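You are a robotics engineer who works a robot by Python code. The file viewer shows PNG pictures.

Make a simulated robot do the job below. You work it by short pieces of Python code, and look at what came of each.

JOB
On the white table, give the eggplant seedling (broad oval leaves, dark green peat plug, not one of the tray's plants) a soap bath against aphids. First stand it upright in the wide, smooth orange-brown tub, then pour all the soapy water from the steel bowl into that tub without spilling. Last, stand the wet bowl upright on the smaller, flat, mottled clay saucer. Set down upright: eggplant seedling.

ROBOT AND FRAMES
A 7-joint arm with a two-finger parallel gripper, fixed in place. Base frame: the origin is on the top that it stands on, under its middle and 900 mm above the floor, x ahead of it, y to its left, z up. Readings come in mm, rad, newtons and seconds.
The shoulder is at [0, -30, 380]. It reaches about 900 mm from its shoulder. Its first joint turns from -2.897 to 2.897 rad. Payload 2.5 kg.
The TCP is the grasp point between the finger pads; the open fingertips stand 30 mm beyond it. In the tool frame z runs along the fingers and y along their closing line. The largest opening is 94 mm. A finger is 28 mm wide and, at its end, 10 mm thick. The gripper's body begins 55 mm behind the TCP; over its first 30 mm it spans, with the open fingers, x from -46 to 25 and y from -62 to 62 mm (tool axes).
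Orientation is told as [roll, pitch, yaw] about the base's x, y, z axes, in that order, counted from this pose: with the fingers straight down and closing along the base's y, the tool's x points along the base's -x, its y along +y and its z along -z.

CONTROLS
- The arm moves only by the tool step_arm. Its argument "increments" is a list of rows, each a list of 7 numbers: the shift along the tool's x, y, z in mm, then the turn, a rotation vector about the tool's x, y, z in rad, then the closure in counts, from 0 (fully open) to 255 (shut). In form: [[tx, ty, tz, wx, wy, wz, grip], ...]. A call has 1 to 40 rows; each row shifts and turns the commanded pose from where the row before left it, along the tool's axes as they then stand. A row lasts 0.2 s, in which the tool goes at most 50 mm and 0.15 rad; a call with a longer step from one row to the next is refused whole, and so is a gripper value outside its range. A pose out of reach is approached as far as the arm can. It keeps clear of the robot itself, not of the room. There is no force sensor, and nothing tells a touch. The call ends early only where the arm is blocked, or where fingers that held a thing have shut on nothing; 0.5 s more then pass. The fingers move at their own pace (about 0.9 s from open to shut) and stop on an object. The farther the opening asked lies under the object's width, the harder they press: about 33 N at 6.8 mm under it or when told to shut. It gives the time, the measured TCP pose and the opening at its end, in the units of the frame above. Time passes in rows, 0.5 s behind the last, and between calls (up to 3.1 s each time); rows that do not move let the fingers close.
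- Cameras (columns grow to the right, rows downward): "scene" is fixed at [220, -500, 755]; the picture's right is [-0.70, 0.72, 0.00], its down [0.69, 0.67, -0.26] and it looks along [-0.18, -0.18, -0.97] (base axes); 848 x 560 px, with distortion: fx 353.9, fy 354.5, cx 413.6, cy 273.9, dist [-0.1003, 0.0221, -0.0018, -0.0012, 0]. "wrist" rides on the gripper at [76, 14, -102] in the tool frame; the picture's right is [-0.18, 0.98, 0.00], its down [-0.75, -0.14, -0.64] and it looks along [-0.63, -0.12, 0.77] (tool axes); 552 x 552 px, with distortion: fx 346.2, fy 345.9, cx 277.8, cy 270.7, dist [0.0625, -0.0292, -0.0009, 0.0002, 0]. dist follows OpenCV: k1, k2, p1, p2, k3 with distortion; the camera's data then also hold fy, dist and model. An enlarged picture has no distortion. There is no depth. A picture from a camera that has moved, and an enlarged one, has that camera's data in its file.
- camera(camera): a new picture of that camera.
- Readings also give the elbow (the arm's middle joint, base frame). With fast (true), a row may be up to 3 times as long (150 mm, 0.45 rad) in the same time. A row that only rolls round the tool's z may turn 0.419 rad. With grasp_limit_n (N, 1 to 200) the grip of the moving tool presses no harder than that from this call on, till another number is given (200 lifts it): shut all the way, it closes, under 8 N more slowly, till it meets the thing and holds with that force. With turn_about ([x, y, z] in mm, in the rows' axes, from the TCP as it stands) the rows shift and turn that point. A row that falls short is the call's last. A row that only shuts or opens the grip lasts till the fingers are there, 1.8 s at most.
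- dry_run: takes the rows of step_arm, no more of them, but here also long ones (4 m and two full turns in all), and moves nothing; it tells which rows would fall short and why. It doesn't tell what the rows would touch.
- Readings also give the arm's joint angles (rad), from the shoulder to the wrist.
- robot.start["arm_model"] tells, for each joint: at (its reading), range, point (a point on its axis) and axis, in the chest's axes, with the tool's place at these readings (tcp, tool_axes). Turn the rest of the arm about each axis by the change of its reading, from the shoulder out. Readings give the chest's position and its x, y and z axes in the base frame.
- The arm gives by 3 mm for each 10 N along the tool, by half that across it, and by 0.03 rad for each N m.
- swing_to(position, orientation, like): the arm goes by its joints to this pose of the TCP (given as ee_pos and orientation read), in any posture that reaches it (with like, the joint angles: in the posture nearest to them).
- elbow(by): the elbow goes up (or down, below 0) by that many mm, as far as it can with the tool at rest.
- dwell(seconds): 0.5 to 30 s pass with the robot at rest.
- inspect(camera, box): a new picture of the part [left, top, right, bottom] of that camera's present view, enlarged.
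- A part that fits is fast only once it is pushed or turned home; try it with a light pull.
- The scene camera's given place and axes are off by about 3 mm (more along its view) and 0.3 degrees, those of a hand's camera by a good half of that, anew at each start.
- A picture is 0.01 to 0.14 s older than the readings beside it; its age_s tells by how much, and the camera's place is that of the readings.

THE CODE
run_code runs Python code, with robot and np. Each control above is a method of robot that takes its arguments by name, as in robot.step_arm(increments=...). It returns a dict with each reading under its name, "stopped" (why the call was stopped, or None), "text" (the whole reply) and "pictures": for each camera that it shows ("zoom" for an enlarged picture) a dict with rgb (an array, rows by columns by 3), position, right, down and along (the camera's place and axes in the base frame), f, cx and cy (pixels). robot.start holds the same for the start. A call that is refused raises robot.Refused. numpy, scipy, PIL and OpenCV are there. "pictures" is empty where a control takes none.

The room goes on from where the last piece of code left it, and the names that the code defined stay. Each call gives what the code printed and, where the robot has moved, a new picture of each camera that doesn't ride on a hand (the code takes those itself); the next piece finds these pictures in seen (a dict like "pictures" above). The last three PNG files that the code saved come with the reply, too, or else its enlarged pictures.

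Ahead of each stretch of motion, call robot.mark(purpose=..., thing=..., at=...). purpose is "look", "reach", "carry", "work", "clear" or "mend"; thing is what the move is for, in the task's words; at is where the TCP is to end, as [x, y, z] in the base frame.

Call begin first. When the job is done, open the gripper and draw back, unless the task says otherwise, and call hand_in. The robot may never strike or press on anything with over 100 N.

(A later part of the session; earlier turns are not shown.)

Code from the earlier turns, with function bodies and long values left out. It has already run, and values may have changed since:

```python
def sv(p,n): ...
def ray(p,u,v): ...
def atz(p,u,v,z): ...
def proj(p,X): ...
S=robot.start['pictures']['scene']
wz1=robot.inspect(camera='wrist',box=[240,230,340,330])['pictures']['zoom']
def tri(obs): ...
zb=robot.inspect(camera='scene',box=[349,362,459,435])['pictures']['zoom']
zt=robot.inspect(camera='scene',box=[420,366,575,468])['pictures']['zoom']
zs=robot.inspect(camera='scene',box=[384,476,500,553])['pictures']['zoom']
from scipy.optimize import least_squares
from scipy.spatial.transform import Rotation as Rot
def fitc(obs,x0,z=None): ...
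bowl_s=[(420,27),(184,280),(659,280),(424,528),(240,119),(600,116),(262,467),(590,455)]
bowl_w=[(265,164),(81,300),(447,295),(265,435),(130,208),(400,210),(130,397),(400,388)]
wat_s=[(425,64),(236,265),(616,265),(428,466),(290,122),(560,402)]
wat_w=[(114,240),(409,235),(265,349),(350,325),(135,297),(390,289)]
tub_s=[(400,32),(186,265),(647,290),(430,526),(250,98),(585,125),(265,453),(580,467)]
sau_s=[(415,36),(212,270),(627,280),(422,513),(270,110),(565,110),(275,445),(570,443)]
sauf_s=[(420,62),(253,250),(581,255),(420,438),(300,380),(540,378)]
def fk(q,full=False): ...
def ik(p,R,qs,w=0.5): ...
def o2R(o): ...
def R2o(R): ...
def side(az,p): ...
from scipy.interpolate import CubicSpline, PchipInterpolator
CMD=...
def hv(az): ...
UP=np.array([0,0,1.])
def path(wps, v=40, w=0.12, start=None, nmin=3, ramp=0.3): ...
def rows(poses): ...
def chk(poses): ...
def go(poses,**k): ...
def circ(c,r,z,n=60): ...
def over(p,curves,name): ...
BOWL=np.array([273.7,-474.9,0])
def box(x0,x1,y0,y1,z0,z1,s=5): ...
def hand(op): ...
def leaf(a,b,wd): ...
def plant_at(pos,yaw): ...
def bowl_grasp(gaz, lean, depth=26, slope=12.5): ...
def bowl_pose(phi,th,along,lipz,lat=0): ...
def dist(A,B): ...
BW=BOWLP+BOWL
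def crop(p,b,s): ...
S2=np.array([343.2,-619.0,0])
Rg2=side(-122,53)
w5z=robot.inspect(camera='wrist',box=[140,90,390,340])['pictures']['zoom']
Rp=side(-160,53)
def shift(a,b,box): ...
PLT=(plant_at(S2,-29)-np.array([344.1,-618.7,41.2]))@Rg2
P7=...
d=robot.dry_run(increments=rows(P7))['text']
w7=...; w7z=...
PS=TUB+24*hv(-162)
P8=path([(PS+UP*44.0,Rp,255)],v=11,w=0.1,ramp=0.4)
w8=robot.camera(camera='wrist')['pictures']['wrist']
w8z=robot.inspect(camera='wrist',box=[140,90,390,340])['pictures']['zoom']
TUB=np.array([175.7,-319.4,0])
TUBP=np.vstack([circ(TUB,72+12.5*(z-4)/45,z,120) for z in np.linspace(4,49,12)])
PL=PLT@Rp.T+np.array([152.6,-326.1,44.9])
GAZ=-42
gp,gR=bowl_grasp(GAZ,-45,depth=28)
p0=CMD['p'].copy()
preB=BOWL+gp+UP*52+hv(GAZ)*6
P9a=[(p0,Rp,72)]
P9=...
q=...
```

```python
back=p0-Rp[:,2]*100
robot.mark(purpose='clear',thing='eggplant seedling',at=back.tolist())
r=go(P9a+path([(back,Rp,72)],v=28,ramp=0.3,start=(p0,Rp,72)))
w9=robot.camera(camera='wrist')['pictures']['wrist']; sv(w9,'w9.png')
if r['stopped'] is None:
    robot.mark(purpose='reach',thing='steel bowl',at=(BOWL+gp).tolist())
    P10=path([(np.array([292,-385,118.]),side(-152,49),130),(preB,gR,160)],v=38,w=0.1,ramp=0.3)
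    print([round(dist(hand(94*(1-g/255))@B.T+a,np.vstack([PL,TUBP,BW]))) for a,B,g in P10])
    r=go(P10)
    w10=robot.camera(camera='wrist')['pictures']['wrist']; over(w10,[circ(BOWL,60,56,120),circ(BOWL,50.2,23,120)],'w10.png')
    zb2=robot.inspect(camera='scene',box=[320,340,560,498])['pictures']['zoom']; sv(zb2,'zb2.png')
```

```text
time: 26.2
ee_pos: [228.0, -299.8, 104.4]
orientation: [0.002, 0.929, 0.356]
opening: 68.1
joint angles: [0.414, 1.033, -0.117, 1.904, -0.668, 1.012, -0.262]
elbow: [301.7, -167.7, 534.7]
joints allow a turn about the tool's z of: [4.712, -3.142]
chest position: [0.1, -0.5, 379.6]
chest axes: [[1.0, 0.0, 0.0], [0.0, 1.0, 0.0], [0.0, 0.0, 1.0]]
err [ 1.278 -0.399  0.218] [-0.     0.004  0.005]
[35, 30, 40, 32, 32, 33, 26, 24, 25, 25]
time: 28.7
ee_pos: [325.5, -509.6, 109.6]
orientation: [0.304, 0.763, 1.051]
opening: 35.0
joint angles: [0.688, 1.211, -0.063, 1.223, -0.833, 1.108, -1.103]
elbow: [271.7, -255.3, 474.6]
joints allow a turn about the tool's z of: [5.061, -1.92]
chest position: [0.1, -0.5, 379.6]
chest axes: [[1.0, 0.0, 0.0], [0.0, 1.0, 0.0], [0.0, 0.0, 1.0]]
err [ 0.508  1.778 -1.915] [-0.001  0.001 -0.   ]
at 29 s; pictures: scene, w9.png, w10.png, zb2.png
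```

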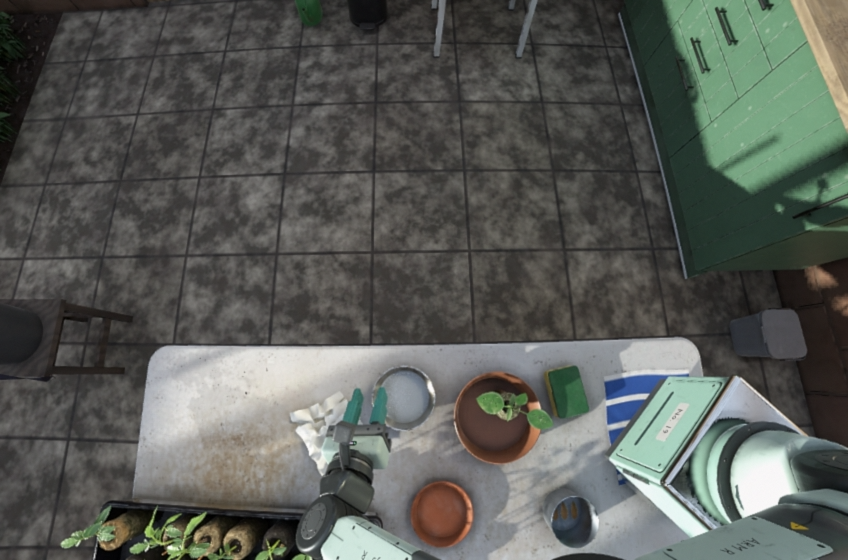

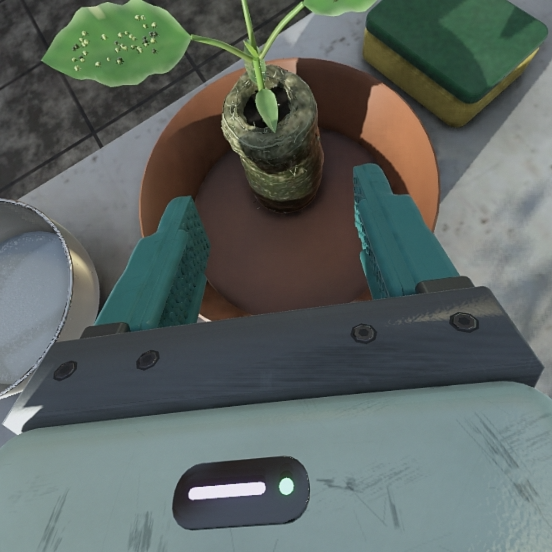

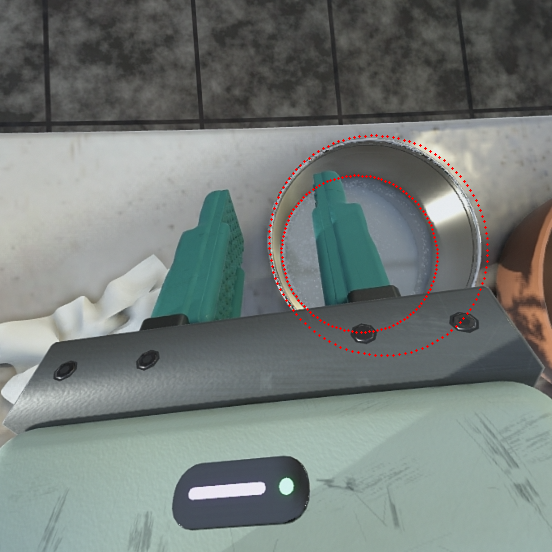

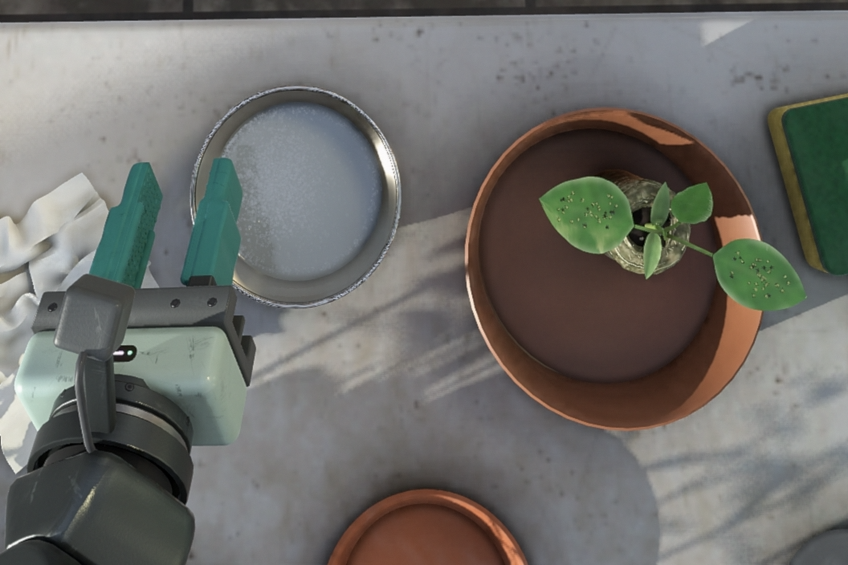

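```python
w10z=robot.inspect(camera='wrist',box=[255,110,505,360])['pictures']['zoom']; sv(w10z,'w10z.png')
w9c=crop(w9,(0,185,135,405),3); sv(w9c,'w9c.png')
```

```text
at 29 s; pictures: w10z.png, w9c.png
```

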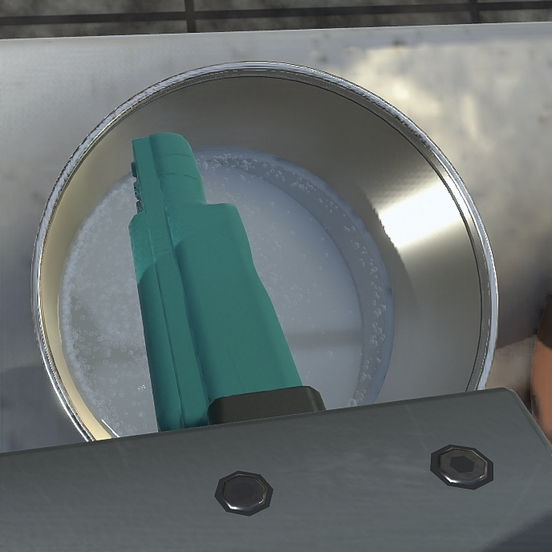

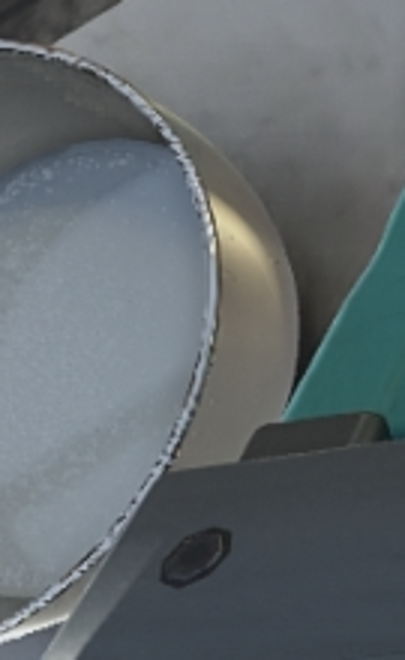

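```python
b10=[(250,61),(31,280),(498,300),(83,141),(150,87),(400,113),(470,200),(487,385),(55,390),(85,438)]
b9=[(20,40),(110,67),(185,146),(221,270),(205,385),(120,535),(20,627)]
print('rim w10+w9',fitc([(w10z,b10),(w9c,b9)],[274,-475,60,55]))
print('rim all',fitc([(w10z,b10),(w9c,b9),(zb,bowl_s),(wz1,bowl_w)],[274,-475,60,55]))
print('rim w10+scene',fitc([(w10z,b10),(zb,bowl_s)],[274,-475,60,55]))
wt10=[(225,146),(300,168),(365,228),(394,310),(378,395),(59,305),(75,237),(120,183),(80,390)]
print('water',fitc([(w10z,wt10),(zb,wat_s),(wz1,wat_w)],[274,-475,50,20]))
bt10=[(215,163),(290,191),(345,255),(364,330),(355,400)]
for z in (1,3,6,9): print('floor',z,fitc([(w10z,bt10)],[274,-475,50],z))
for u,v in [(299,320),(285,240),(250,180),(293,395)]:
    print([np.hypot(*(atz(w9c,u,v,z)-BOWL)[:2]).round(1) for z in (0,5,10,15)])
t9=[(139,215),(150,155),(195,93),(310,58),(385,83),(425,135),(440,195),(437,222)]
print('tub',fitc([(w9,t9),(zt,tub_s)],[175,-319,85,50]),fitc([(w9,t9),(w8,[(60,335),(80,255),(140,170),(320,106),(440,147),(510,220),(540,280)])],[175,-319,85,50]))
```

```text
rim w10+w9 (array([ 273.6, -476.1,   59.9,   51.9]), np.float64(1.0))
rim all (array([ 274.6, -475.2,   59.9,   53.9]), np.float64(1.8))
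rim w10+scene (array([ 273.9, -474.9,   60.3,   51.3]), np.float64(1.3))
water (array([ 274.6, -475.3,   50.2,   20.8]), np.float64(2.0))
floor 1 (array([ 278.1, -477.9,   54.5]), np.float64(0.5))
floor 3 (array([ 278.7, -478.1,   54. ]), np.float64(0.5))
floor 6 (array([ 279.5, -478.5,   53.3]), np.float64(0.5))
floor 9 (array([ 280.4, -478.8,   52.6]), np.float64(0.5))
[np.float64(38.7), np.float64(41.9), np.float64(45.2), np.float64(48.6)]
[np.float64(43.4), np.float64(45.3), np.float64(47.4), np.float64(49.8)]
[np.float64(50.1), np.float64(50.3), np.float64(50.9), np.float64(51.8)]
[np.float64(38.8), np.float64(42.3), np.float64(45.9), np.float64(49.5)]
tub (array([ 175.2, -318.9,   84.5,   47.9]), np.float64(2.4)) (array([ 173.9, -320.9,   86.2,   43.3]), np.float64(1.3))
at 29 s; pictures: none, as the robot has not moved
```

```python
BH=52; BOWL=np.array([273.7,-475.8,0])
BOWLP=np.vstack([circ([0,0],47+13*z/BH,z,80) for z in np.linspace(0,BH,12)]+[circ([0,0],r_,0,50) for r_ in (10,20,30,40)]); BW=BOWLP+BOWL
gp,gR=bowl_grasp(GAZ,-45,depth=29,slope=13)
GB=BOWL+gp-np.array([0.5,1.5,-1.7]); print(GB)
P11=path([(GB,gR,185)],v=17,ramp=0.35)
print([round(dist(hand(94*(1-g/255))@B.T+a,BW)) for a,B,g in P11])
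r=go(P11+[(GB,gR,255)],grasp_limit_n=200)
w11=robot.camera(camera='wrist')['pictures']['wrist']; over(w11,[circ(BOWL,60,52,120),circ(BOWL,50.2,19,120)],'w11.png')
zb3=robot.inspect(camera='scene',box=[320,350,470,449])['pictures']['zoom']; over(zb3,[circ(BOWL,60,52,120)],'zb3.png')
```

```text
[ 319.555 -510.004   56.253]
[26, 16, 8, 8, 9, 9]
time: 31.0
ee_pos: [320.3, -510.3, 55.7]
orientation: [0.313, 0.761, 1.053]
opening: 9.7
joint angles: [0.7, 1.332, -0.051, 1.155, -0.859, 1.084, -1.059]
elbow: [276.4, -264.6, 432.1]
joints allow a turn about the tool's z of: [4.887, -2.094]
chest position: [0.1, -0.5, 379.6]
chest axes: [[1.0, 0.0, 0.0], [0.0, 1.0, 0.0], [0.0, 0.0, 1.0]]
err [ 0.745 -0.296 -0.553] [-0.002 -0.001 -0.004]
at 32 s; pictures: scene, w11.png, zb3.png
```

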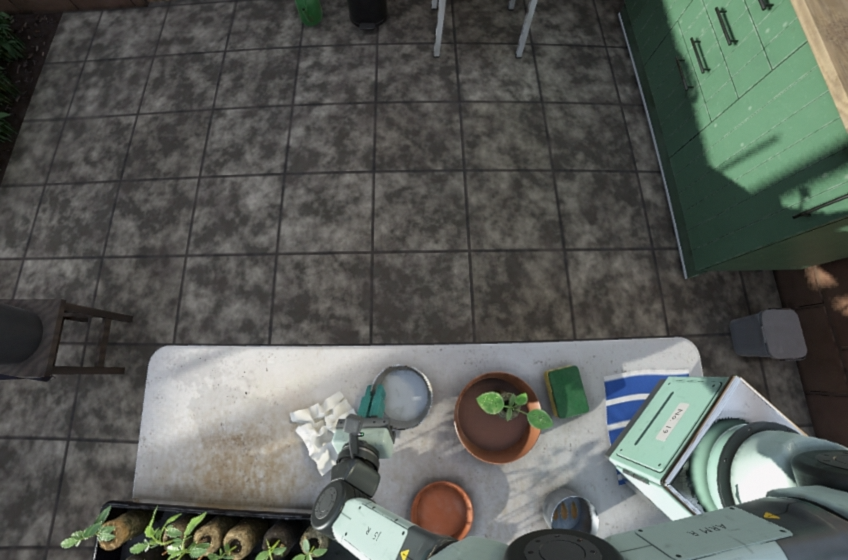

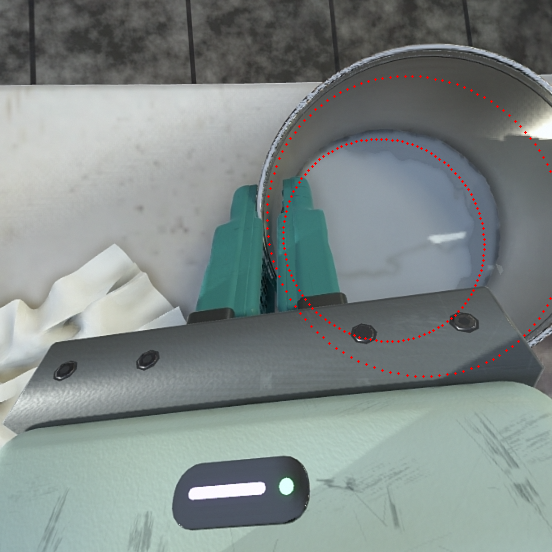

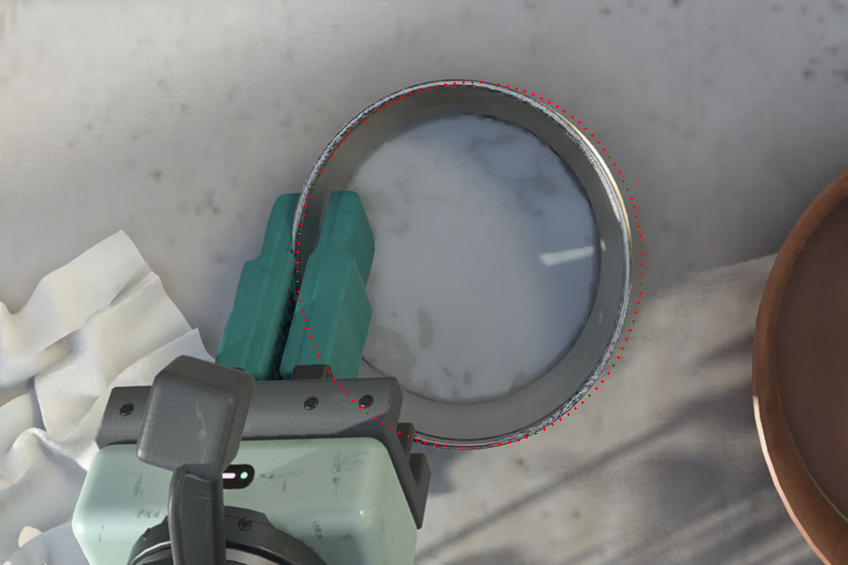

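```python
w11z=robot.inspect(camera='wrist',box=[222,25,552,355])['pictures']['zoom']; sv(w11z,'w11z.png')
w11f=robot.inspect(camera='wrist',box=[200,160,360,320])['pictures']['zoom']; sv(w11f,'w11f.png')
zb3=robot.inspect(camera='scene',box=[345,360,455,433])['pictures']['zoom']; sv(zb3,'zb3.png')
```

```text
at 33 s; pictures: w11z.png, w11f.png, zb3.png
```

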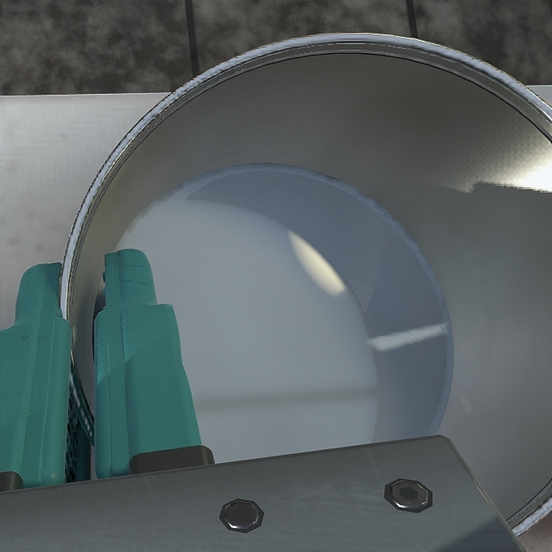

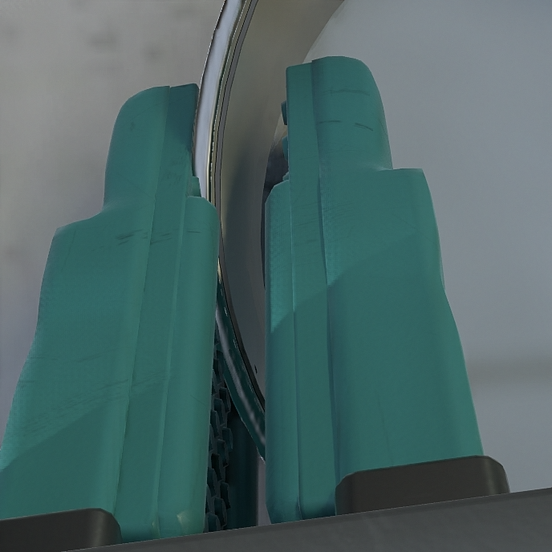

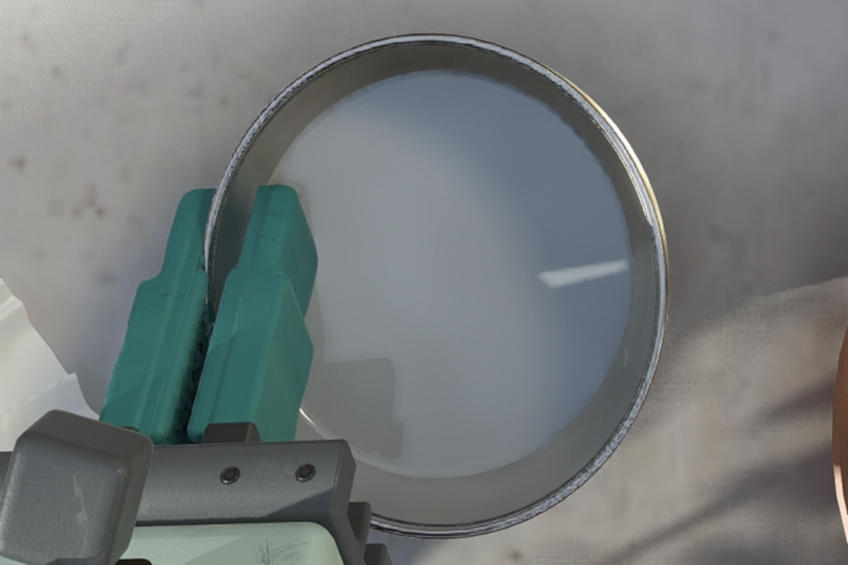

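```python
def fit3(obs,c0,n0=UP,r=60.0,wts=None):
    R=[(ray(p,u,v)) for p,pts in obs for u,v in pts]
    def un(x): return Rot.from_rotvec(x[3:]).apply(n0)
    def f(x):
        n=un(x);out=[]
        for o,d in R:
            X=o+d*((x[:3]-o)@n)/(d@n); out.append(np.linalg.norm(X-x[:3])-r)
        return np.r_[out,10*(x[3:]@n0)]
    s=least_squares(f,np.r_[c0,0,0,0]); n=un(s.x)
    print('c',s.x[:3].round(1),'n',n,'tilt %.1f az %.0f'%(np.degrees(np.arccos(n[2])),np.degrees(np.arctan2(n[1],n[0]))),'res',np.abs(s.fun).max().round(2))
    return s.x[:3],n
r11=[(350,32),(250,50),(170,92),(110,155),(75,222),(60,290),(440,44),(500,68),(548,104),(524,534),(549,511)]
s11=[(425,33),(320,64),(250,128),(205,240),(520,55),(600,117),(665,280),(640,400),(570,495),(450,538),(380,530)]
n0=Rot.from_rotvec(hv(48)*0.18).apply(UP)
c1,n1=fit3([(w11z,r11),(zb3,s11)],BOWL+UP*60,n0)
c2,n2=fit3([(w11z,r11)],BOWL+UP*60,n0)
def bcirc(c,n,r,d,k=90):
    a=np.cross(n,[0.3,1,0.1]);a/=np.linalg.norm(a);b=np.cross(n,a);t=np.linspace(0,2*np.pi,k)[:,None]
    return c-n*d+r*(a*np.cos(t)+b*np.sin(t))
print('lowest',bcirc(c1,n1,47,52)[:,2].min(),bcirc(c2,n2,47,52)[:,2].min())
over(w11z,[bcirc(c1,n1,60,0),bcirc(c1,n1,46,50)],'o.png')
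```

```text
c [ 276.4 -479.7   63.6] n [ 0.188 -0.083  0.979] tilt 11.9 az -24 res 1.2
c [ 277.  -480.3   63.7] n [ 0.195 -0.093  0.976] tilt 12.5 az -26 res 0.24
lowest 3.0199305410468185 2.745021061381266
at 33 s; pictures: o.png
```

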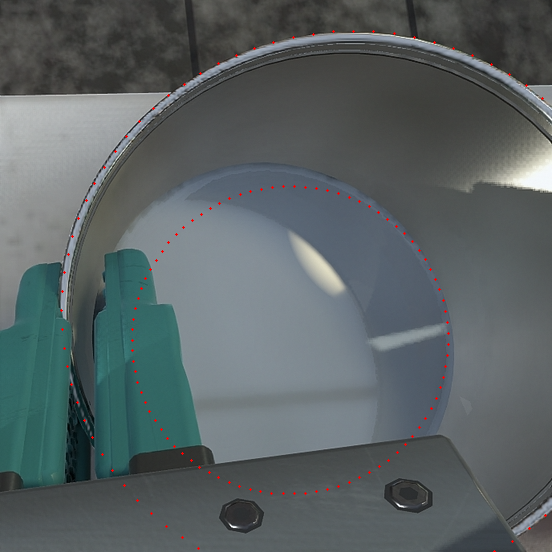

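```python
def meas(): r=CMD['last']; return np.array(r['ee_pos']),o2R(r['orientation'])
pm,Rm=meas()
cB=(c1+c2)/2; nB=(n1+n2)/np.linalg.norm(n1+n2)
cT=Rm.T@(cB-pm); nT=Rm.T@nB; print(cT,nT)
def level(R,n):
    a=np.cross(n,UP); return Rot.from_rotvec(a/np.linalg.norm(a)*np.arccos(n[2])).as_matrix()@R
RL=level(Rm,nB); print(R2o(RL))
BH=54
cL=np.array([279,-474,BH+26.])
pL=cL-RL@cT; print(pL)
P12=path([(pL,RL,255)],v=10,w=0.05,ramp=0.4)
for a,B,g in P12: print(a.round(1),bcirc(a+B@cT,B@nT,47,BH)[:,2].min().round(1))
robot.mark(purpose='carry',thing='steel bowl',at=[310,-300,125])
r=go(P12)
w12z=robot.inspect(camera='wrist',box=[222,25,552,355])['pictures']['zoom']
pm,Rm=meas(); over(w12z,[bcirc(pm+Rm@cT,Rm@nT,60,0)],'o.png'); print(Rm@nT)
```

```text
[ 2.021 53.094  7.705] [ 0.661  0.022 -0.75 ]
[0.029 0.722 0.861]
[ 323.05  -504.516   83.282]
[ 319.6 -509.9   56.7] 1.9
[ 319.9 -509.4   59.3] 4.1
[ 320.6 -508.4   64.2] 8.4
[ 321.3 -507.3   69.8] 13.5
[ 322.  -506.1   75.4] 18.6
[ 322.7 -505.1   80.3] 23.2
[ 323.  -504.6   82.9] 25.6
[ 323.1 -504.5   83.3] 26.0
time: 35.2
ee_pos: [324.9, -504.1, 83.6]
orientation: [0.026, 0.723, 0.863]
opening: 9.6
joint angles: [0.674, 1.176, -0.094, 1.388, -0.911, 0.852, -0.85]
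elbow: [271.3, -251.2, 486.9]
joints allow a turn about the tool's z of: [5.061, -2.269]
chest position: [0.1, -0.5, 379.6]
chest axes: [[1.0, 0.0, 0.0], [0.0, 1.0, 0.0], [0.0, 0.0, 1.0]]
err [1.85  0.416 0.318] [-0.002 -0.001  0.005]
[-0.001  0.002  1.   ]
at 35 s; pictures: scene, o.png
```

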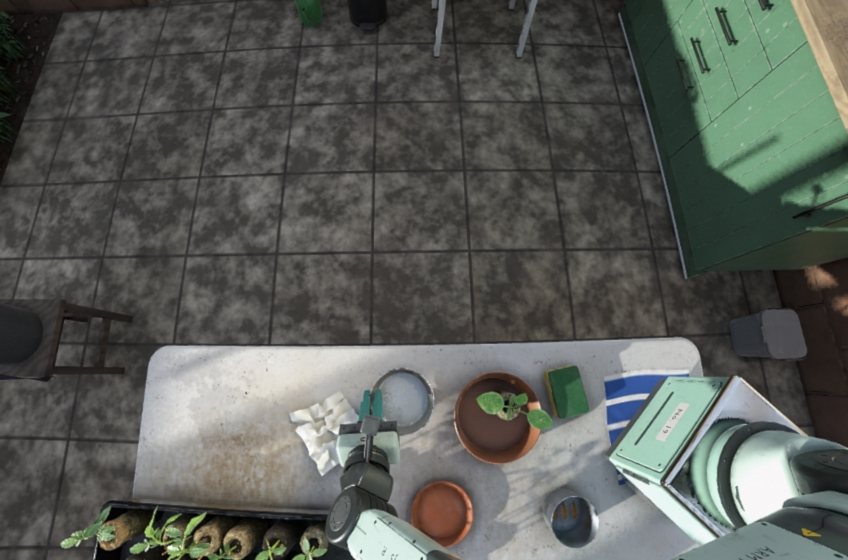

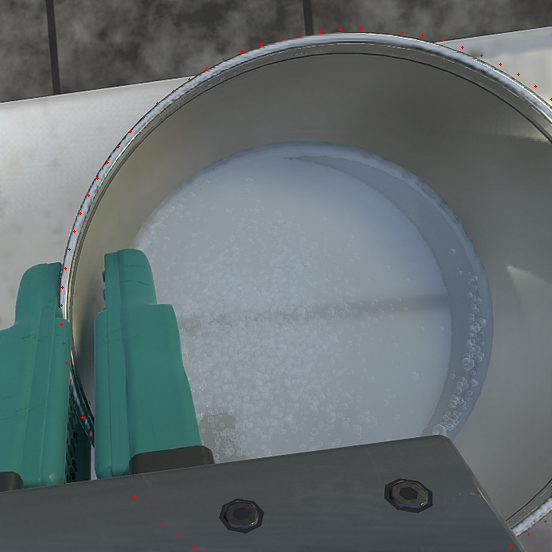

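```python
BOWLR=np.vstack([circ([0,0],51+9*z/BH,z-BH,90) for z in np.linspace(0,BH,12)]+[circ([0,0],r_,-BH,60) for r_ in (10,20,30,40,46)])  # about rim centre, level
CUP=np.vstack([circ([216,-92],43,z,60) for z in np.linspace(0,70,8)])
H=hand(9.6)
def pour_pose(phi,yaw,th,along,lipz,lat=0):
    Rt=Rot.from_rotvec(hv(phi+90)*np.radians(th)).as_matrix()
    lip=TUB+hv(phi)*along+hv(phi+90)*lat+UP*lipz
    c=lip-Rt@(hv(phi)*60)
    R=Rt@Rot.from_euler('z',yaw,degrees=True).as_matrix()@RL
    return c-R@cT,R
BT=BOWLR@RL+cT
def clear(a,B):
    Hw=H@B.T+a;Bw=BT@B.T+a
    return 'h-plant %.0f b-plant %.0f b-tub %.0f h-tub %.0f cup %.0f'%(dist(Hw,PL),dist(Bw,PL),dist(Bw,TUBP),dist(Hw,TUBP),dist(np.vstack([Hw,Bw]),CUP))
for phi,yaw in [(-150,0),(-145,0),(-140,0),(-140,10),(-130,10),(-150,-10),(-140,-10)]:
    print(phi,yaw); q=CMD['q']
    for th,lz in [(0,118),(30,104),(45,94),(60,84),(80,78),(95,80),(110,88)]:
        a,B=pour_pose(phi,yaw,th,-46,lz); q,e=ik(a,B,q)
        print('  ',th,a.round(0),q,round(e,1),clear(a,B))
```

```text
-150 0
   0 [ 312. -297.  121.] [ 0.339  0.907 -0.067  1.951 -0.906  0.82  -0.426] 0.0 h-plant 105 b-plant 47 b-tub 15 h-tub 55 cup 86
   30 [ 301. -303.  148.] [ 0.624  0.658  0.008  2.192 -0.929  0.306 -0.522] 0.0 h-plant 102 b-plant 45 b-tub 13 h-tub 74 cup 87
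   45 [ 289. -310.  155.] [ 0.951  0.616  0.193  2.272 -0.943  0.094 -0.643] 0.0 h-plant 93 b-plant 44 b-tub 15 h-tub 74 cup 89
   60 [ 273. -319.  157.] [ 1.121  0.626  0.165  2.308 -1.554 -0.233 -0.164] 0.0 h-plant 68 b-plant 46 b-tub 19 h-tub 73 cup 93
   80 [ 249. -333.  160.] [ 1.367  0.727  0.158  2.276 -1.672 -0.613 -0.244] 0.0 h-plant 33 b-plant 46 b-tub 29 h-tub 76 cup 101
   95 [ 231. -344.  162.] [ 1.514  0.845  0.149  2.198 -1.803 -0.879 -0.236] 0.0 h-plant 23 b-plant 43 b-tub 40 h-tub 77 cup 111
   110 [ 213. -354.  165.] [ 1.63   0.982  0.155  2.092 -1.914 -1.126 -0.206] 0.0 h-plant 9 b-plant 30 b-tub 53 h-tub 50 cup 124
-145 0
   0 [ 307. -289.  121.] [ 0.326  0.9   -0.067  1.979 -0.91   0.811 -0.402] 0.0 h-plant 101 b-plant 47 b-tub 15 h-tub 53 cup 77
   30 [ 297. -296.  146.] [ 0.678  0.661  0.072  2.191 -0.889  0.345 -0.584] 0.0 h-plant 102 b-plant 45 b-tub 13 h-tub 71 cup 77
   45 [ 286. -304.  152.] [ 1.066  0.643  0.327  2.252 -0.846  0.189 -0.783] 0.0 h-plant 92 b-plant 44 b-tub 15 h-tub 71 cup 80
   60 [ 272. -313.  154.] [ 1.562  0.777  0.696  2.267 -0.829  0.166 -1.013] 0.0 h-plant 68 b-plant 45 b-tub 19 h-tub 70 cup 85
   80 [ 251. -328.  156.] [ 2.052  1.159  1.045  2.212 -0.757  0.346 -1.369] 0.0 h-plant 36 b-plant 46 b-tub 29 h-tub 73 cup 95
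   95 [ 234. -340.  158.] [ 2.262  1.458  1.172  2.121 -0.657  0.553 -1.607] 0.0 h-plant 27 b-plant 39 b-tub 40 h-tub 75 cup 105
   110 [ 218. -351.  161.] [ 2.386  1.702  1.238  2.006 -0.536  0.763 -1.786] 0.0 h-plant 10 b-plant 25 b-tub 53 h-tub 48 cup 120
-140 0
   0 [ 301. -282.  121.] [ 0.313  0.892 -0.069  2.007 -0.915  0.8   -0.378] 0.0 h-plant 97 b-plant 47 b-tub 15 h-tub 51 cup 69
   30 [ 292. -289.  144.] [ 0.721  0.667  0.125  2.19  -0.854  0.383 -0.64 ] 0.0 h-plant 98 b-plant 44 b-tub 13 h-tub 69 cup 68
   45 [ 283. -297.  149.] [ 1.132  0.671  0.407  2.231 -0.769  0.27  -0.892] 0.0 h-plant 92 b-plant 44 b-tub 15 h-tub 68 cup 72
   60 [ 270. -307.  150.] [ 1.587  0.821  0.744  2.227 -0.706  0.283 -1.159] 0.0 h-plant 66 b-plant 45 b-tub 19 h-tub 67 cup 78
   80 [ 252. -323.  152.] [ 2.005  1.164  1.03   2.148 -0.611  0.467 -1.498] 0.0 h-plant 36 b-plant 45 b-tub 29 h-tub 69 cup 89
   95 [ 237. -336.  154.] [ 2.181  1.419  1.134  2.046 -0.514  0.664 -1.705] 0.0 h-plant 31 b-plant 34 b-tub 40 h-tub 74 cup 101
   110 [ 222. -348.  157.] [ 2.282  1.631  1.19   1.922 -0.405  0.87  -1.857] 0.0 h-plant 11 b-plant 20 b-tub 53 h-tub 47 cup 116
-140 10
   0 [ 306. -274.  121.] [ 0.266  0.873 -0.075  2.081 -1.079  0.739 -0.328] 0.0 h-plant 105 b-plant 47 b-tub 15 h-tub 55 cup 69
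   30 [ 296. -282.  148.] [ 0.568  0.631 -0.023  2.275 -1.135  0.23  -0.447] 0.0 h-plant 105 b-plant 45 b-tub 13 h-tub 74 cup 68
   45 [ 285. -291.  155.] [ 0.981  0.605  0.239  2.32  -1.135  0.074 -0.615] 0.0 h-plant 88 b-plant 44 b-tub 15 h-tub 74 cup 72
   60 [ 272. -302.  157.] [ 1.038  0.618  0.074  2.317 -1.704 -0.32  -0.164] 0.0 h-plant 67 b-plant 45 b-tub 19 h-tub 73 cup 78
   80 [ 251. -320.  160.] [ 1.268  0.73   0.06   2.237 -1.84  -0.706 -0.205] 0.0 h-plant 40 b-plant 45 b-tub 29 h-tub 76 cup 89
   95 [ 234. -334.  162.] [ 1.407  0.853  0.059  2.131 -1.948 -0.978 -0.19 ] 0.0 h-plant 28 b-plant 34 b-tub 40 h-tub 77 cup 101
   110 [ 218. -347.  165.] [ 1.518  0.991  0.076  2.004 -2.032 -1.229 -0.155] 0.0 h-plant 9 b-plant 20 b-tub 53 h-tub 50 cup 116
-130 10
   0 [ 293. -261.  121.] [ 0.244  0.86  -0.074  2.138 -1.103  0.723 -0.268] 0.0 h-plant 96 b-plant 45 b-tub 15 h-tub 51 cup 53
   30 [ 285. -269.  144.] [ 0.696  0.641  0.127  2.273 -1.031  0.325 -0.6  ] 0.0 h-plant 97 b-plant 44 b-tub 13 h-tub 69 cup 54
   45 [ 277. -279.  149.] [ 1.172  0.67   0.471  2.28  -0.892  0.273 -0.929] 0.0 h-plant 86 b-plant 43 b-tub 15 h-tub 68 cup 61
   60 [ 267. -291.  150.] [ 1.629  0.857  0.815  2.239 -0.772  0.358 -1.252] 0.0 h-plant 65 b-plant 43 b-tub 19 h-tub 67 cup 69
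   80 [ 251. -310.  152.] [ 1.986  1.198  1.06   2.116 -0.617  0.598 -1.609] 0.0 h-plant 31 b-plant 38 b-tub 29 h-tub 69 cup 82
   95 [ 239. -325.  154.] [ 2.121  1.426  1.14   1.987 -0.497  0.81  -1.801] 0.0 h-plant 25 b-plant 24 b-tub 40 h-tub 74 cup 95
   110 [ 227. -339.  157.] [ 2.191  1.613  1.183  1.843 -0.376  1.021 -1.931] 0.0 h-plant 13 b-plant 11 b-tub 53 h-tub 47 cup 110
-150 -10
   0 [ 306. -304.  121.] [ 0.393  0.928 -0.054  1.88  -0.777  0.893 -0.438] 0.0 h-plant 98 b-plant 47 b-tub 15 h-tub 51 cup 86
   30 [ 296. -310.  144.] [ 0.75   0.694  0.118  2.111 -0.721  0.441 -0.64 ] 0.0 h-plant 96 b-plant 45 b-tub 13 h-tub 69 cup 87
   45 [ 285. -316.  149.] [ 1.104  0.676  0.351  2.186 -0.665  0.275 -0.84 ] 0.0 h-plant 89 b-plant 44 b-tub 15 h-tub 68 cup 89
   60 [ 271. -324.  150.] [ 1.546  0.79   0.671  2.218 -0.648  0.216 -1.057] 0.0 h-plant 65 b-plant 46 b-tub 19 h-tub 67 cup 93
   80 [ 250. -336.  152.] [ 2.016  1.124  0.994  2.185 -0.622  0.33  -1.364] 0.0 h-plant 31 b-plant 46 b-tub 29 h-tub 69 cup 101
   95 [ 233. -346.  154.] [ 2.237  1.409  1.124  2.11  -0.559  0.51  -1.584] 0.0 h-plant 24 b-plant 43 b-tub 40 h-tub 74 cup 111
   110 [ 217. -355.  157.] [ 2.374  1.655  1.195  2.007 -0.465  0.713 -1.761] 0.0 h-plant 11 b-plant 30 b-tub 53 h-tub 47 cup 124
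-140 -10
   0 [ 295. -289.  121.] [ 0.369  0.91  -0.057  1.94  -0.783  0.868 -0.396] 0.0 h-plant 89 b-plant 47 b-tub 15 h-tub 48 cup 69
   30 [ 287. -296.  139.] [ 0.804  0.711  0.187  2.109 -0.67   0.508 -0.724] 0.0 h-plant 90 b-plant 45 b-tub 13 h-tub 64 cup 68
   45 [ 279. -303.  142.] [ 1.168  0.725  0.436  2.144 -0.567  0.416 -0.987] 0.0 h-plant 87 b-plant 44 b-tub 15 h-tub 63 cup 72
   60 [ 268. -312.  142.] [ 1.547  0.855  0.705  2.135 -0.49   0.423 -1.249] 0.0 h-plant 58 b-plant 45 b-tub 19 h-tub 60 cup 78
   80 [ 251. -326.  143.] [ 1.908  1.133  0.942  2.056 -0.402  0.575 -1.557] 0.0 h-plant 31 b-plant 45 b-tub 29 h-tub 61 cup 89
   95 [ 238. -336.  144.] [ 2.069  1.348  1.035  1.956 -0.326  0.753 -1.741] 0.0 h-plant 22 b-plant 34 b-tub 40 h-tub 66 cup 101
   110 [ 226. -347.  148.] [ 2.164  1.538  1.087  1.836 -0.239  0.953 -1.878] 0.0 h-plant 9 b-plant 20 b-tub 53 h-tub 43 cup 116
at 35 s; pictures: none, as the robot has not moved
```

```python
PHI,YAW=-143,-7
LZ=PchipInterpolator([0,20,30,45,60,80,95,105],[117,109,103,92,81,77,81,88])
AL=PchipInterpolator([0,20,35,60,80,105],[-54,-49,-46,-45,-46,-49])
def pp(th): 
    a,B=pour_pose(PHI,YAW,th,float(AL(th)),float(LZ(th))); return (a,B,255)
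a0,B0,_=pp(0)
RY=lambda y:Rot.from_euler('z',y,degrees=True).as_matrix()
P13=path([(np.array([323,-450,116.]),RY(-2)@RL,255),(np.array([316,-350,123.]),RY(-6)@RL,255),pp(18)],v=22,w=0.06,ramp=0.28)
q=CMD['q']
for a,B,g in P13:
    q,e=ik(a,B,q); print(a.round(0),'tilt %.0f'%np.degrees(np.arccos(min(1,(B@nT)[2]))),clear(a,B))
d=robot.dry_run(increments=rows(P13+[pp(t) for t in range(24,106,6)]))['text'];print(d)
for t in range(20,106,5):
    a,B,g=pp(t); q,e=ik(a,B,q); print(t,q,clear(a,B))
```

```text
[ 323. -504.   84.] tilt 0 h-plant 122 b-plant 87 b-tub 46 h-tub 107 cup 284
[ 323. -500.   87.] tilt 0 h-plant 120 b-plant 83 b-tub 43 h-tub 107 cup 280
[ 323. -492.   94.] tilt 0 h-plant 116 b-plant 75 b-tub 37 h-tub 108 cup 272
[ 323. -477.  105.] tilt 0 h-plant 112 b-plant 61 b-tub 28 h-tub 111 cup 259
[ 323. -459.  114.] tilt 0 h-plant 110 b-plant 48 b-tub 16 h-tub 108 cup 242
[ 323. -439.  117.] tilt 0 h-plant 108 b-plant 39 b-tub 11 h-tub 96 cup 222
[ 322. -416.  119.] tilt 0 h-plant 109 b-plant 34 b-tub 13 h-tub 83 cup 200
[ 320. -392.  120.] tilt 0 h-plant 102 b-plant 32 b-tub 14 h-tub 72 cup 176
[ 318. -370.  121.] tilt 0 h-plant 97 b-plant 34 b-tub 15 h-tub 64 cup 154
[ 316. -352.  123.] tilt 0 h-plant 95 b-plant 38 b-tub 17 h-tub 59 cup 136
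[ 314. -338.  125.] tilt 3 h-plant 96 b-plant 43 b-tub 16 h-tub 58 cup 121
[ 311. -324.  127.] tilt 6 h-plant 97 b-plant 44 b-tub 15 h-tub 58 cup 108
[ 308. -312.  129.] tilt 10 h-plant 99 b-plant 45 b-tub 15 h-tub 60 cup 95
[ 305. -303.  131.] tilt 13 h-plant 101 b-plant 47 b-tub 14 h-tub 61 cup 84
[ 302. -296.  133.] tilt 16 h-plant 100 b-plant 48 b-tub 14 h-tub 62 cup 77
[ 300. -293.  134.] tilt 17 h-plant 99 b-plant 49 b-tub 14 h-tub 63 cup 73
[ 300. -292.  135.] tilt 18 h-plant 99 b-plant 49 b-tub 14 h-tub 63 cup 71
[ 300. -292.  135.] tilt 18 h-plant 99 b-plant 49 b-tub 14 h-tub 63 cup 71
every row is in reach
20 [ 0.577  0.746  0.046  2.077 -0.771  0.574 -0.556] h-plant 98 b-plant 49 b-tub 14 h-tub 64 cup 71
25 [ 0.658  0.716  0.086  2.107 -0.749  0.507 -0.617] h-plant 97 b-plant 47 b-tub 13 h-tub 65 cup 72
30 [ 0.754  0.694  0.139  2.132 -0.722  0.445 -0.689] h-plant 95 b-plant 45 b-tub 12 h-tub 66 cup 73
35 [ 0.865  0.682  0.208  2.154 -0.69   0.392 -0.77 ] h-plant 94 b-plant 44 b-tub 12 h-tub 66 cup 74
40 [ 0.991  0.682  0.292  2.17  -0.656  0.35  -0.857] h-plant 92 b-plant 43 b-tub 12 h-tub 65 cup 75
45 [ 1.13   0.696  0.389  2.182 -0.625  0.321 -0.947] h-plant 90 b-plant 43 b-tub 13 h-tub 64 cup 76
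50 [ 1.273  0.725  0.492  2.188 -0.598  0.303 -1.037] h-plant 81 b-plant 44 b-tub 14 h-tub 63 cup 78
55 [ 1.415  0.77   0.594  2.19  -0.578  0.298 -1.124] h-plant 70 b-plant 44 b-tub 14 h-tub 61 cup 79
60 [ 1.552  0.827  0.693  2.186 -0.561  0.309 -1.209] h-plant 61 b-plant 45 b-tub 16 h-tub 61 cup 81
65 [ 1.677  0.894  0.783  2.177 -0.545  0.334 -1.291] h-plant 52 b-plant 45 b-tub 19 h-tub 62 cup 83
70 [ 1.788  0.97   0.86   2.163 -0.53   0.369 -1.369] h-plant 45 b-plant 45 b-tub 22 h-tub 63 cup 86
75 [ 1.884  1.051  0.925  2.145 -0.514  0.413 -1.443] h-plant 39 b-plant 45 b-tub 25 h-tub 64 cup 89
80 [ 1.967  1.135  0.979  2.122 -0.497  0.464 -1.515] h-plant 35 b-plant 45 b-tub 28 h-tub 66 cup 92
85 [ 2.038  1.218  1.023  2.095 -0.476  0.521 -1.582] h-plant 32 b-plant 46 b-tub 32 h-tub 68 cup 95
90 [ 2.099  1.299  1.06   2.065 -0.452  0.582 -1.644] h-plant 31 b-plant 43 b-tub 36 h-tub 71 cup 99
95 [ 2.15   1.377  1.09   2.032 -0.425  0.646 -1.702] h-plant 29 b-plant 38 b-tub 40 h-tub 73 cup 103
100 [ 2.193  1.451  1.116  1.997 -0.396  0.711 -1.755] h-plant 25 b-plant 34 b-tub 45 h-tub 64 cup 108
105 [ 2.229  1.52   1.137  1.962 -0.365  0.776 -1.801] h-plant 22 b-plant 31 b-tub 50 h-tub 56 cup 113
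at 35 s; pictures: scene
```

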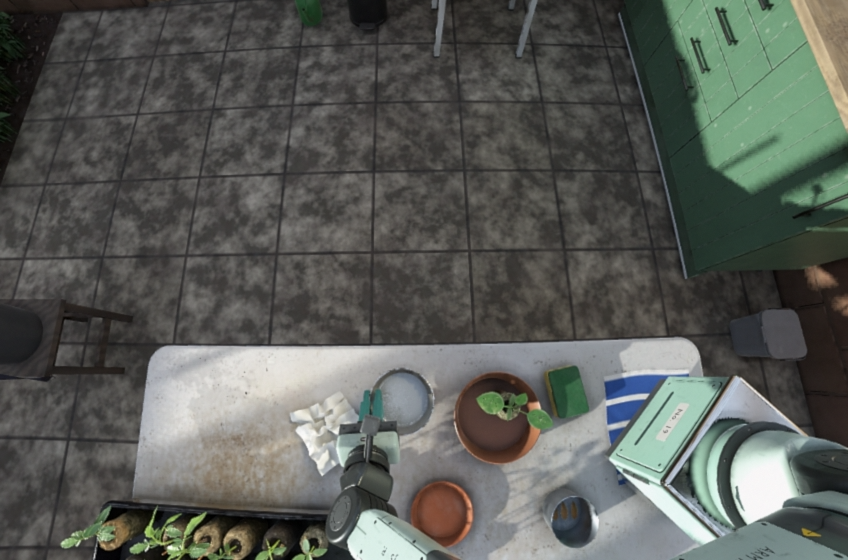

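```python
P13=path([(np.array([326,-455,119.]),RY(-2)@RL,255),(np.array([317,-350,124.]),RY(-6)@RL,255),pp(18)],v=22,w=0.06,ramp=0.28)
robot.mark(purpose='carry',thing='steel bowl',at=pp(18)[0].tolist())
r=go(P13)
pm,Rm=meas()
w13=robot.camera(camera='wrist')['pictures']['wrist']; over(w13,[bcirc(pm+Rm@cT,Rm@nT,60,0),circ(TUB,84.5,48,120)],'w13.png')
zt3=robot.inspect(camera='scene',box=[385,355,595,494])['pictures']['zoom']; over(zt3,[bcirc(pm+Rm@cT,Rm@nT,60,0),circ(TUB,84.5,48,120)],'zt3.png')
```

```text
time: 39.1
ee_pos: [300.9, -290.9, 134.7]
orientation: [-0.006, 0.406, 0.722]
opening: 9.6
joint angles: [0.552, 0.763, 0.037, 2.063, -0.789, 0.6, -0.525]
elbow: [238.6, -175.0, 618.4]
joints allow a turn about the tool's z of: [5.236, -2.793]
chest position: [0.1, -0.5, 379.6]
chest axes: [[1.0, 0.0, 0.0], [0.0, 1.0, 0.0], [0.0, 0.0, 1.0]]
err [ 1.353  0.976 -0.175] [-0.001 -0.005  0.002]
at 40 s; pictures: scene, w13.png, zt3.png
```

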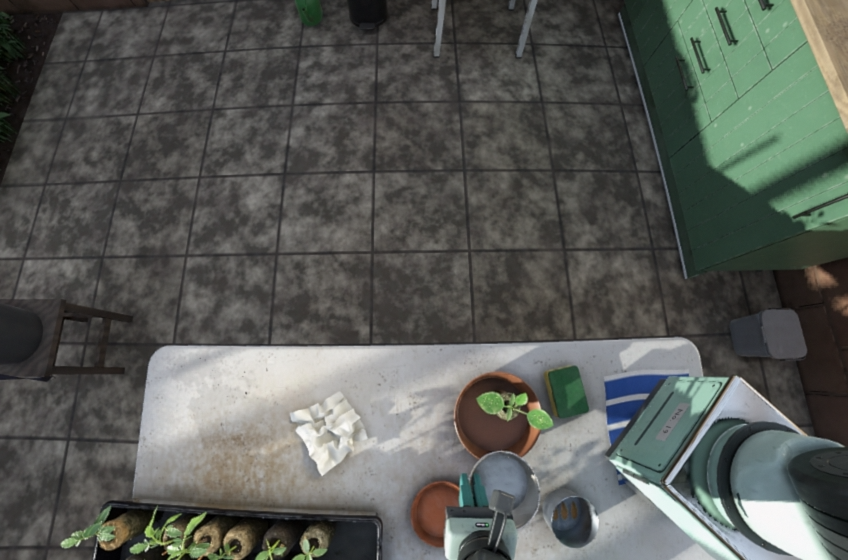

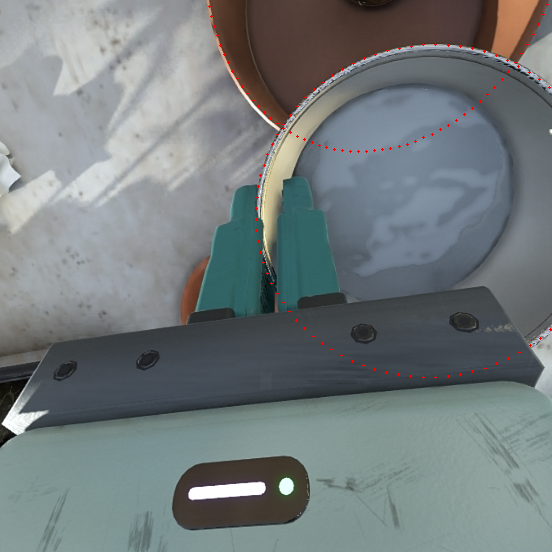

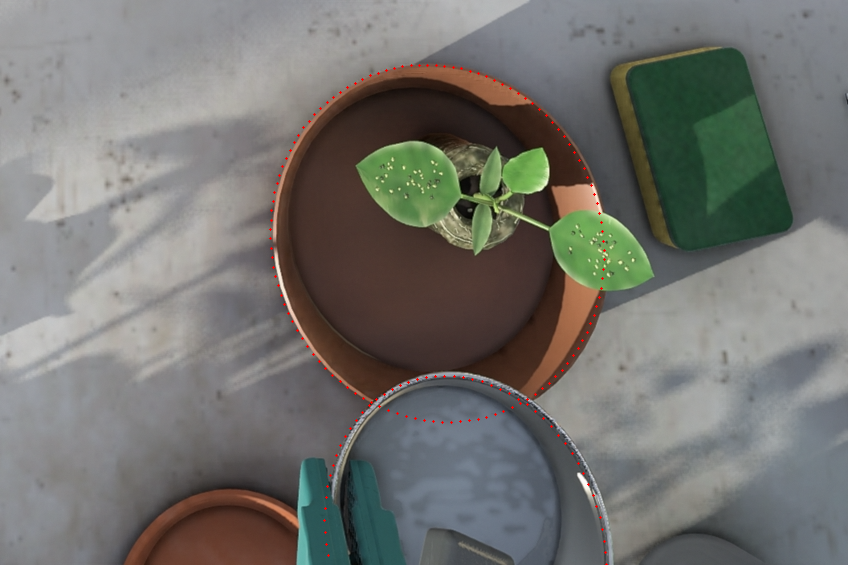

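```python
AL=PchipInterpolator([0,18,33,60,80,105],[-54,-49.5,-42,-41,-43,-47])
ths=np.r_[20,23,26.5,30,33,np.linspace(35,75,22),78,81.5,85,89,93,97,100.5,103,104.5,105,105,105,105]
P14=[pp(t) for t in ths]; print(len(P14),clear(*P14[-1][:2]),clear(*P14[7][:2]))
d=robot.dry_run(increments=rows(P14))['text'];print(d)
if 'every row' in d:
    robot.mark(purpose='work',thing='soapy water from the steel bowl into the tub',at=P14[-1][0].tolist())
    r=go(P14)
    pm,Rm=meas()
    w14=robot.camera(camera='wrist')['pictures']['wrist']; sv(w14,'w14.png')
    zt4=robot.inspect(camera='scene',box=[385,355,595,494])['pictures']['zoom']; sv(zt4,'zt4.png')
```

```text
40 h-plant 22 b-plant 29 b-tub 51 h-tub 57 cup 114 h-plant 89 b-plant 39 b-tub 11 h-tub 65 cup 76
every row is in reach
time: 48.1
ee_pos: [228.5, -346.4, 154.5]
orientation: [-0.174, -1.099, 0.803]
opening: 9.2
joint angles: [2.222, 1.513, 1.127, 1.955, -0.351, 0.777, -1.819]
elbow: [-194.0, -341.3, 385.8]
joints allow a turn about the tool's z of: [6.109, -1.745]
chest position: [0.1, -0.5, 379.6]
chest axes: [[1.0, 0.0, 0.0], [0.0, 1.0, 0.0], [0.0, 0.0, 1.0]]
err [ 0.74  -0.429 -0.738] [-0.004  0.002 -0.001]
at 48 s; pictures: scene, w14.png, zt4.png
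```

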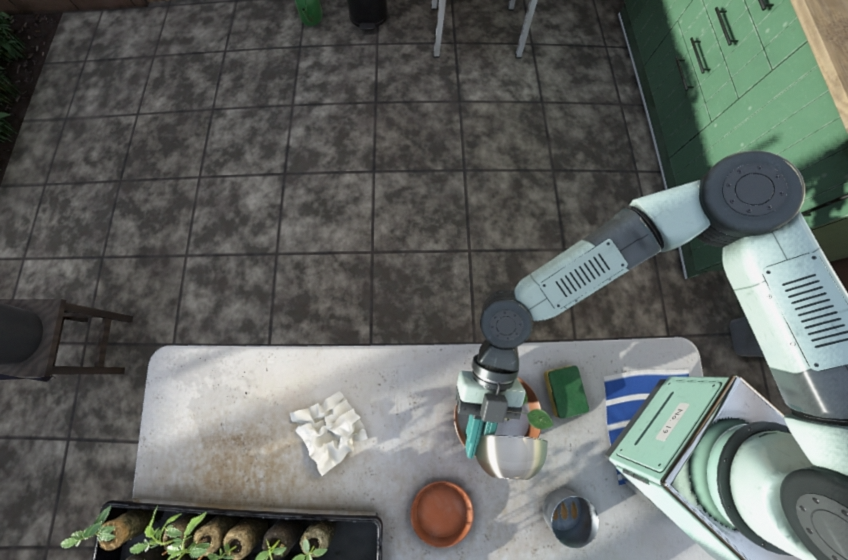

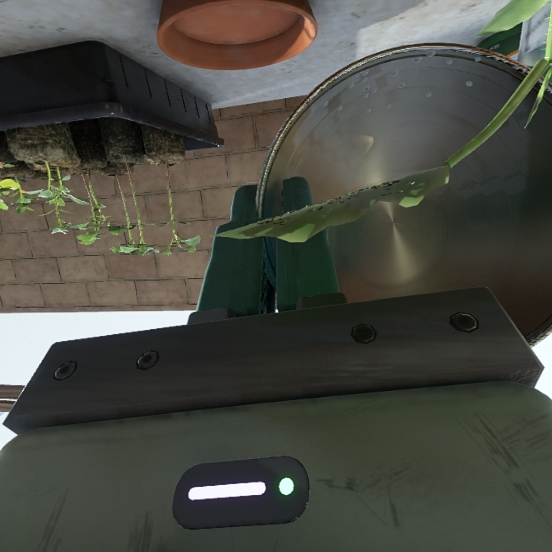

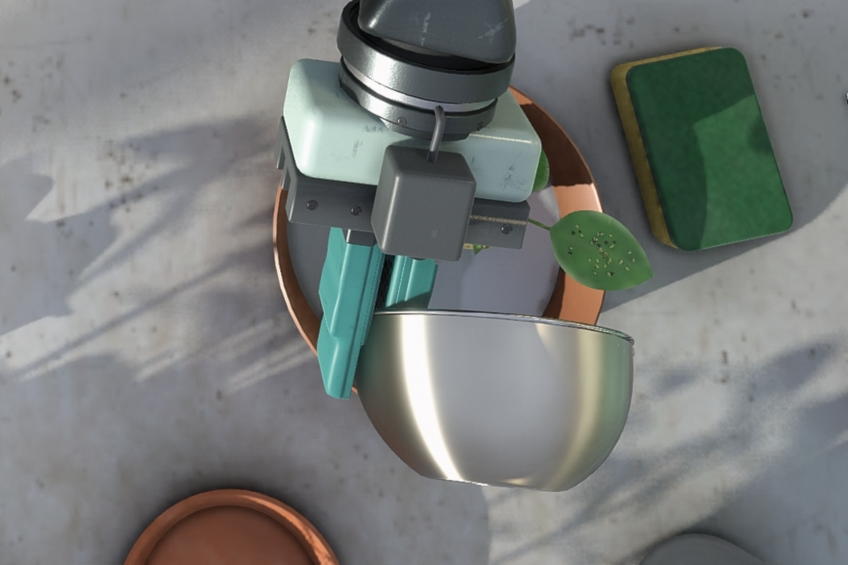

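```python
w14z=robot.inspect(camera='wrist',box=[292,10,552,270])['pictures']['zoom']; sv(w14z,'w14z.png')
w14s=robot.inspect(camera='wrist',box=[145,0,330,185])['pictures']['zoom']; sv(w14s,'w14s.png')
zt5=robot.inspect(camera='scene',box=[450,415,570,494])['pictures']['zoom']
c=pm+Rm@cT;n=Rm@nT
over(zt5,[bcirc(c,n,60,0),bcirc(c,n,33,54)],'zt5.png')
```

```text
at 48 s; pictures: w14z.png, w14s.png, zt5.png
```

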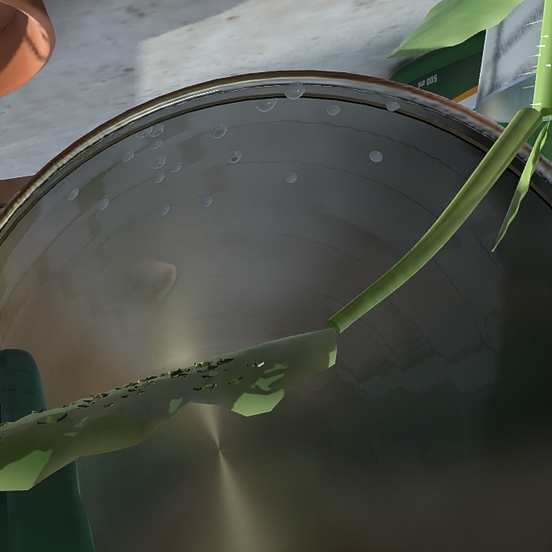

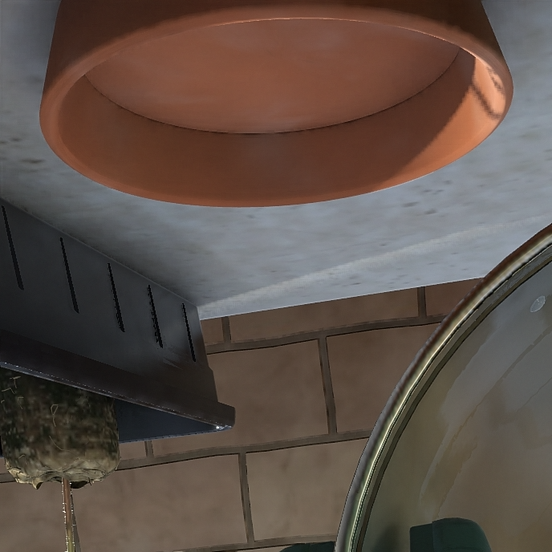

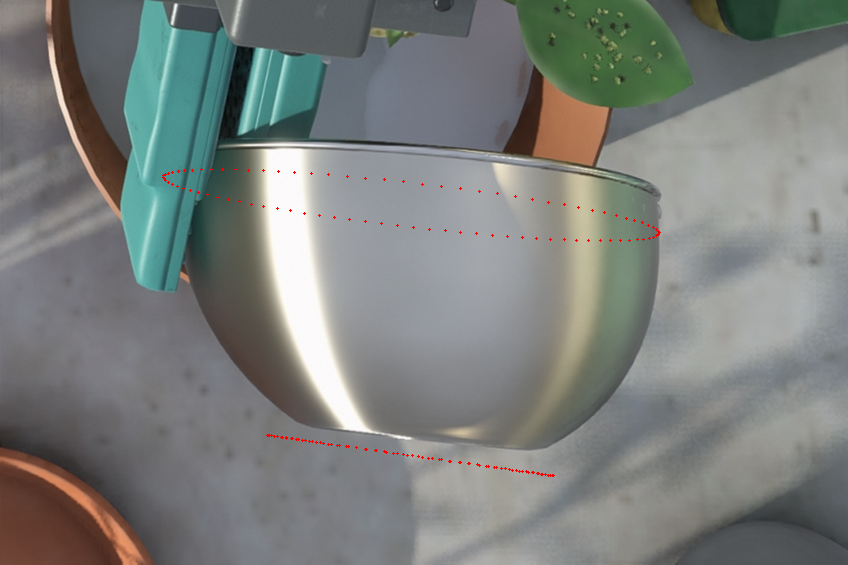

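```python
sf=[(85,78),(130,108),(190,127),(260,133),(340,123),(410,97),(460,50)]
sr=[(39,118),(70,165),(150,197),(250,207),(350,196),(440,166),(500,122),(514,85)]
print('floor',fitc([(zs,sauf_s),(w14s,sf)],[380,-268,48,5]))
print('rim',fitc([(zs,sau_s),(w14s,sr)],[380,-268,60,22]))
print('tray corner',[atz(S,380,517,z).round(0) for z in (40,55,70)],[atz(S,381,558,z).round(0) for z in (55,)])
over(zt5,[box(-14,14,-14.6,-4.6,10,30,3)@Rm.T+pm],'zt5.png')
w14b=robot.inspect(camera='wrist',box=[222,25,552,355])['pictures']['zoom']; sv(w14b,'w14b.png')
```

```text
floor (array([ 379.3, -270. ,   48.1,    8.3]), np.float64(1.6))
rim (array([ 379.8, -270.3,   59. ,   24.2]), np.float64(2.1))
tray corner [array([ 459., -353.,   40.]), array([ 454., -356.,   55.]), array([ 449., -359.,   70.])] [array([ 502., -306.,   55.])]
at 48 s; pictures: zt5.png, w14b.png
```

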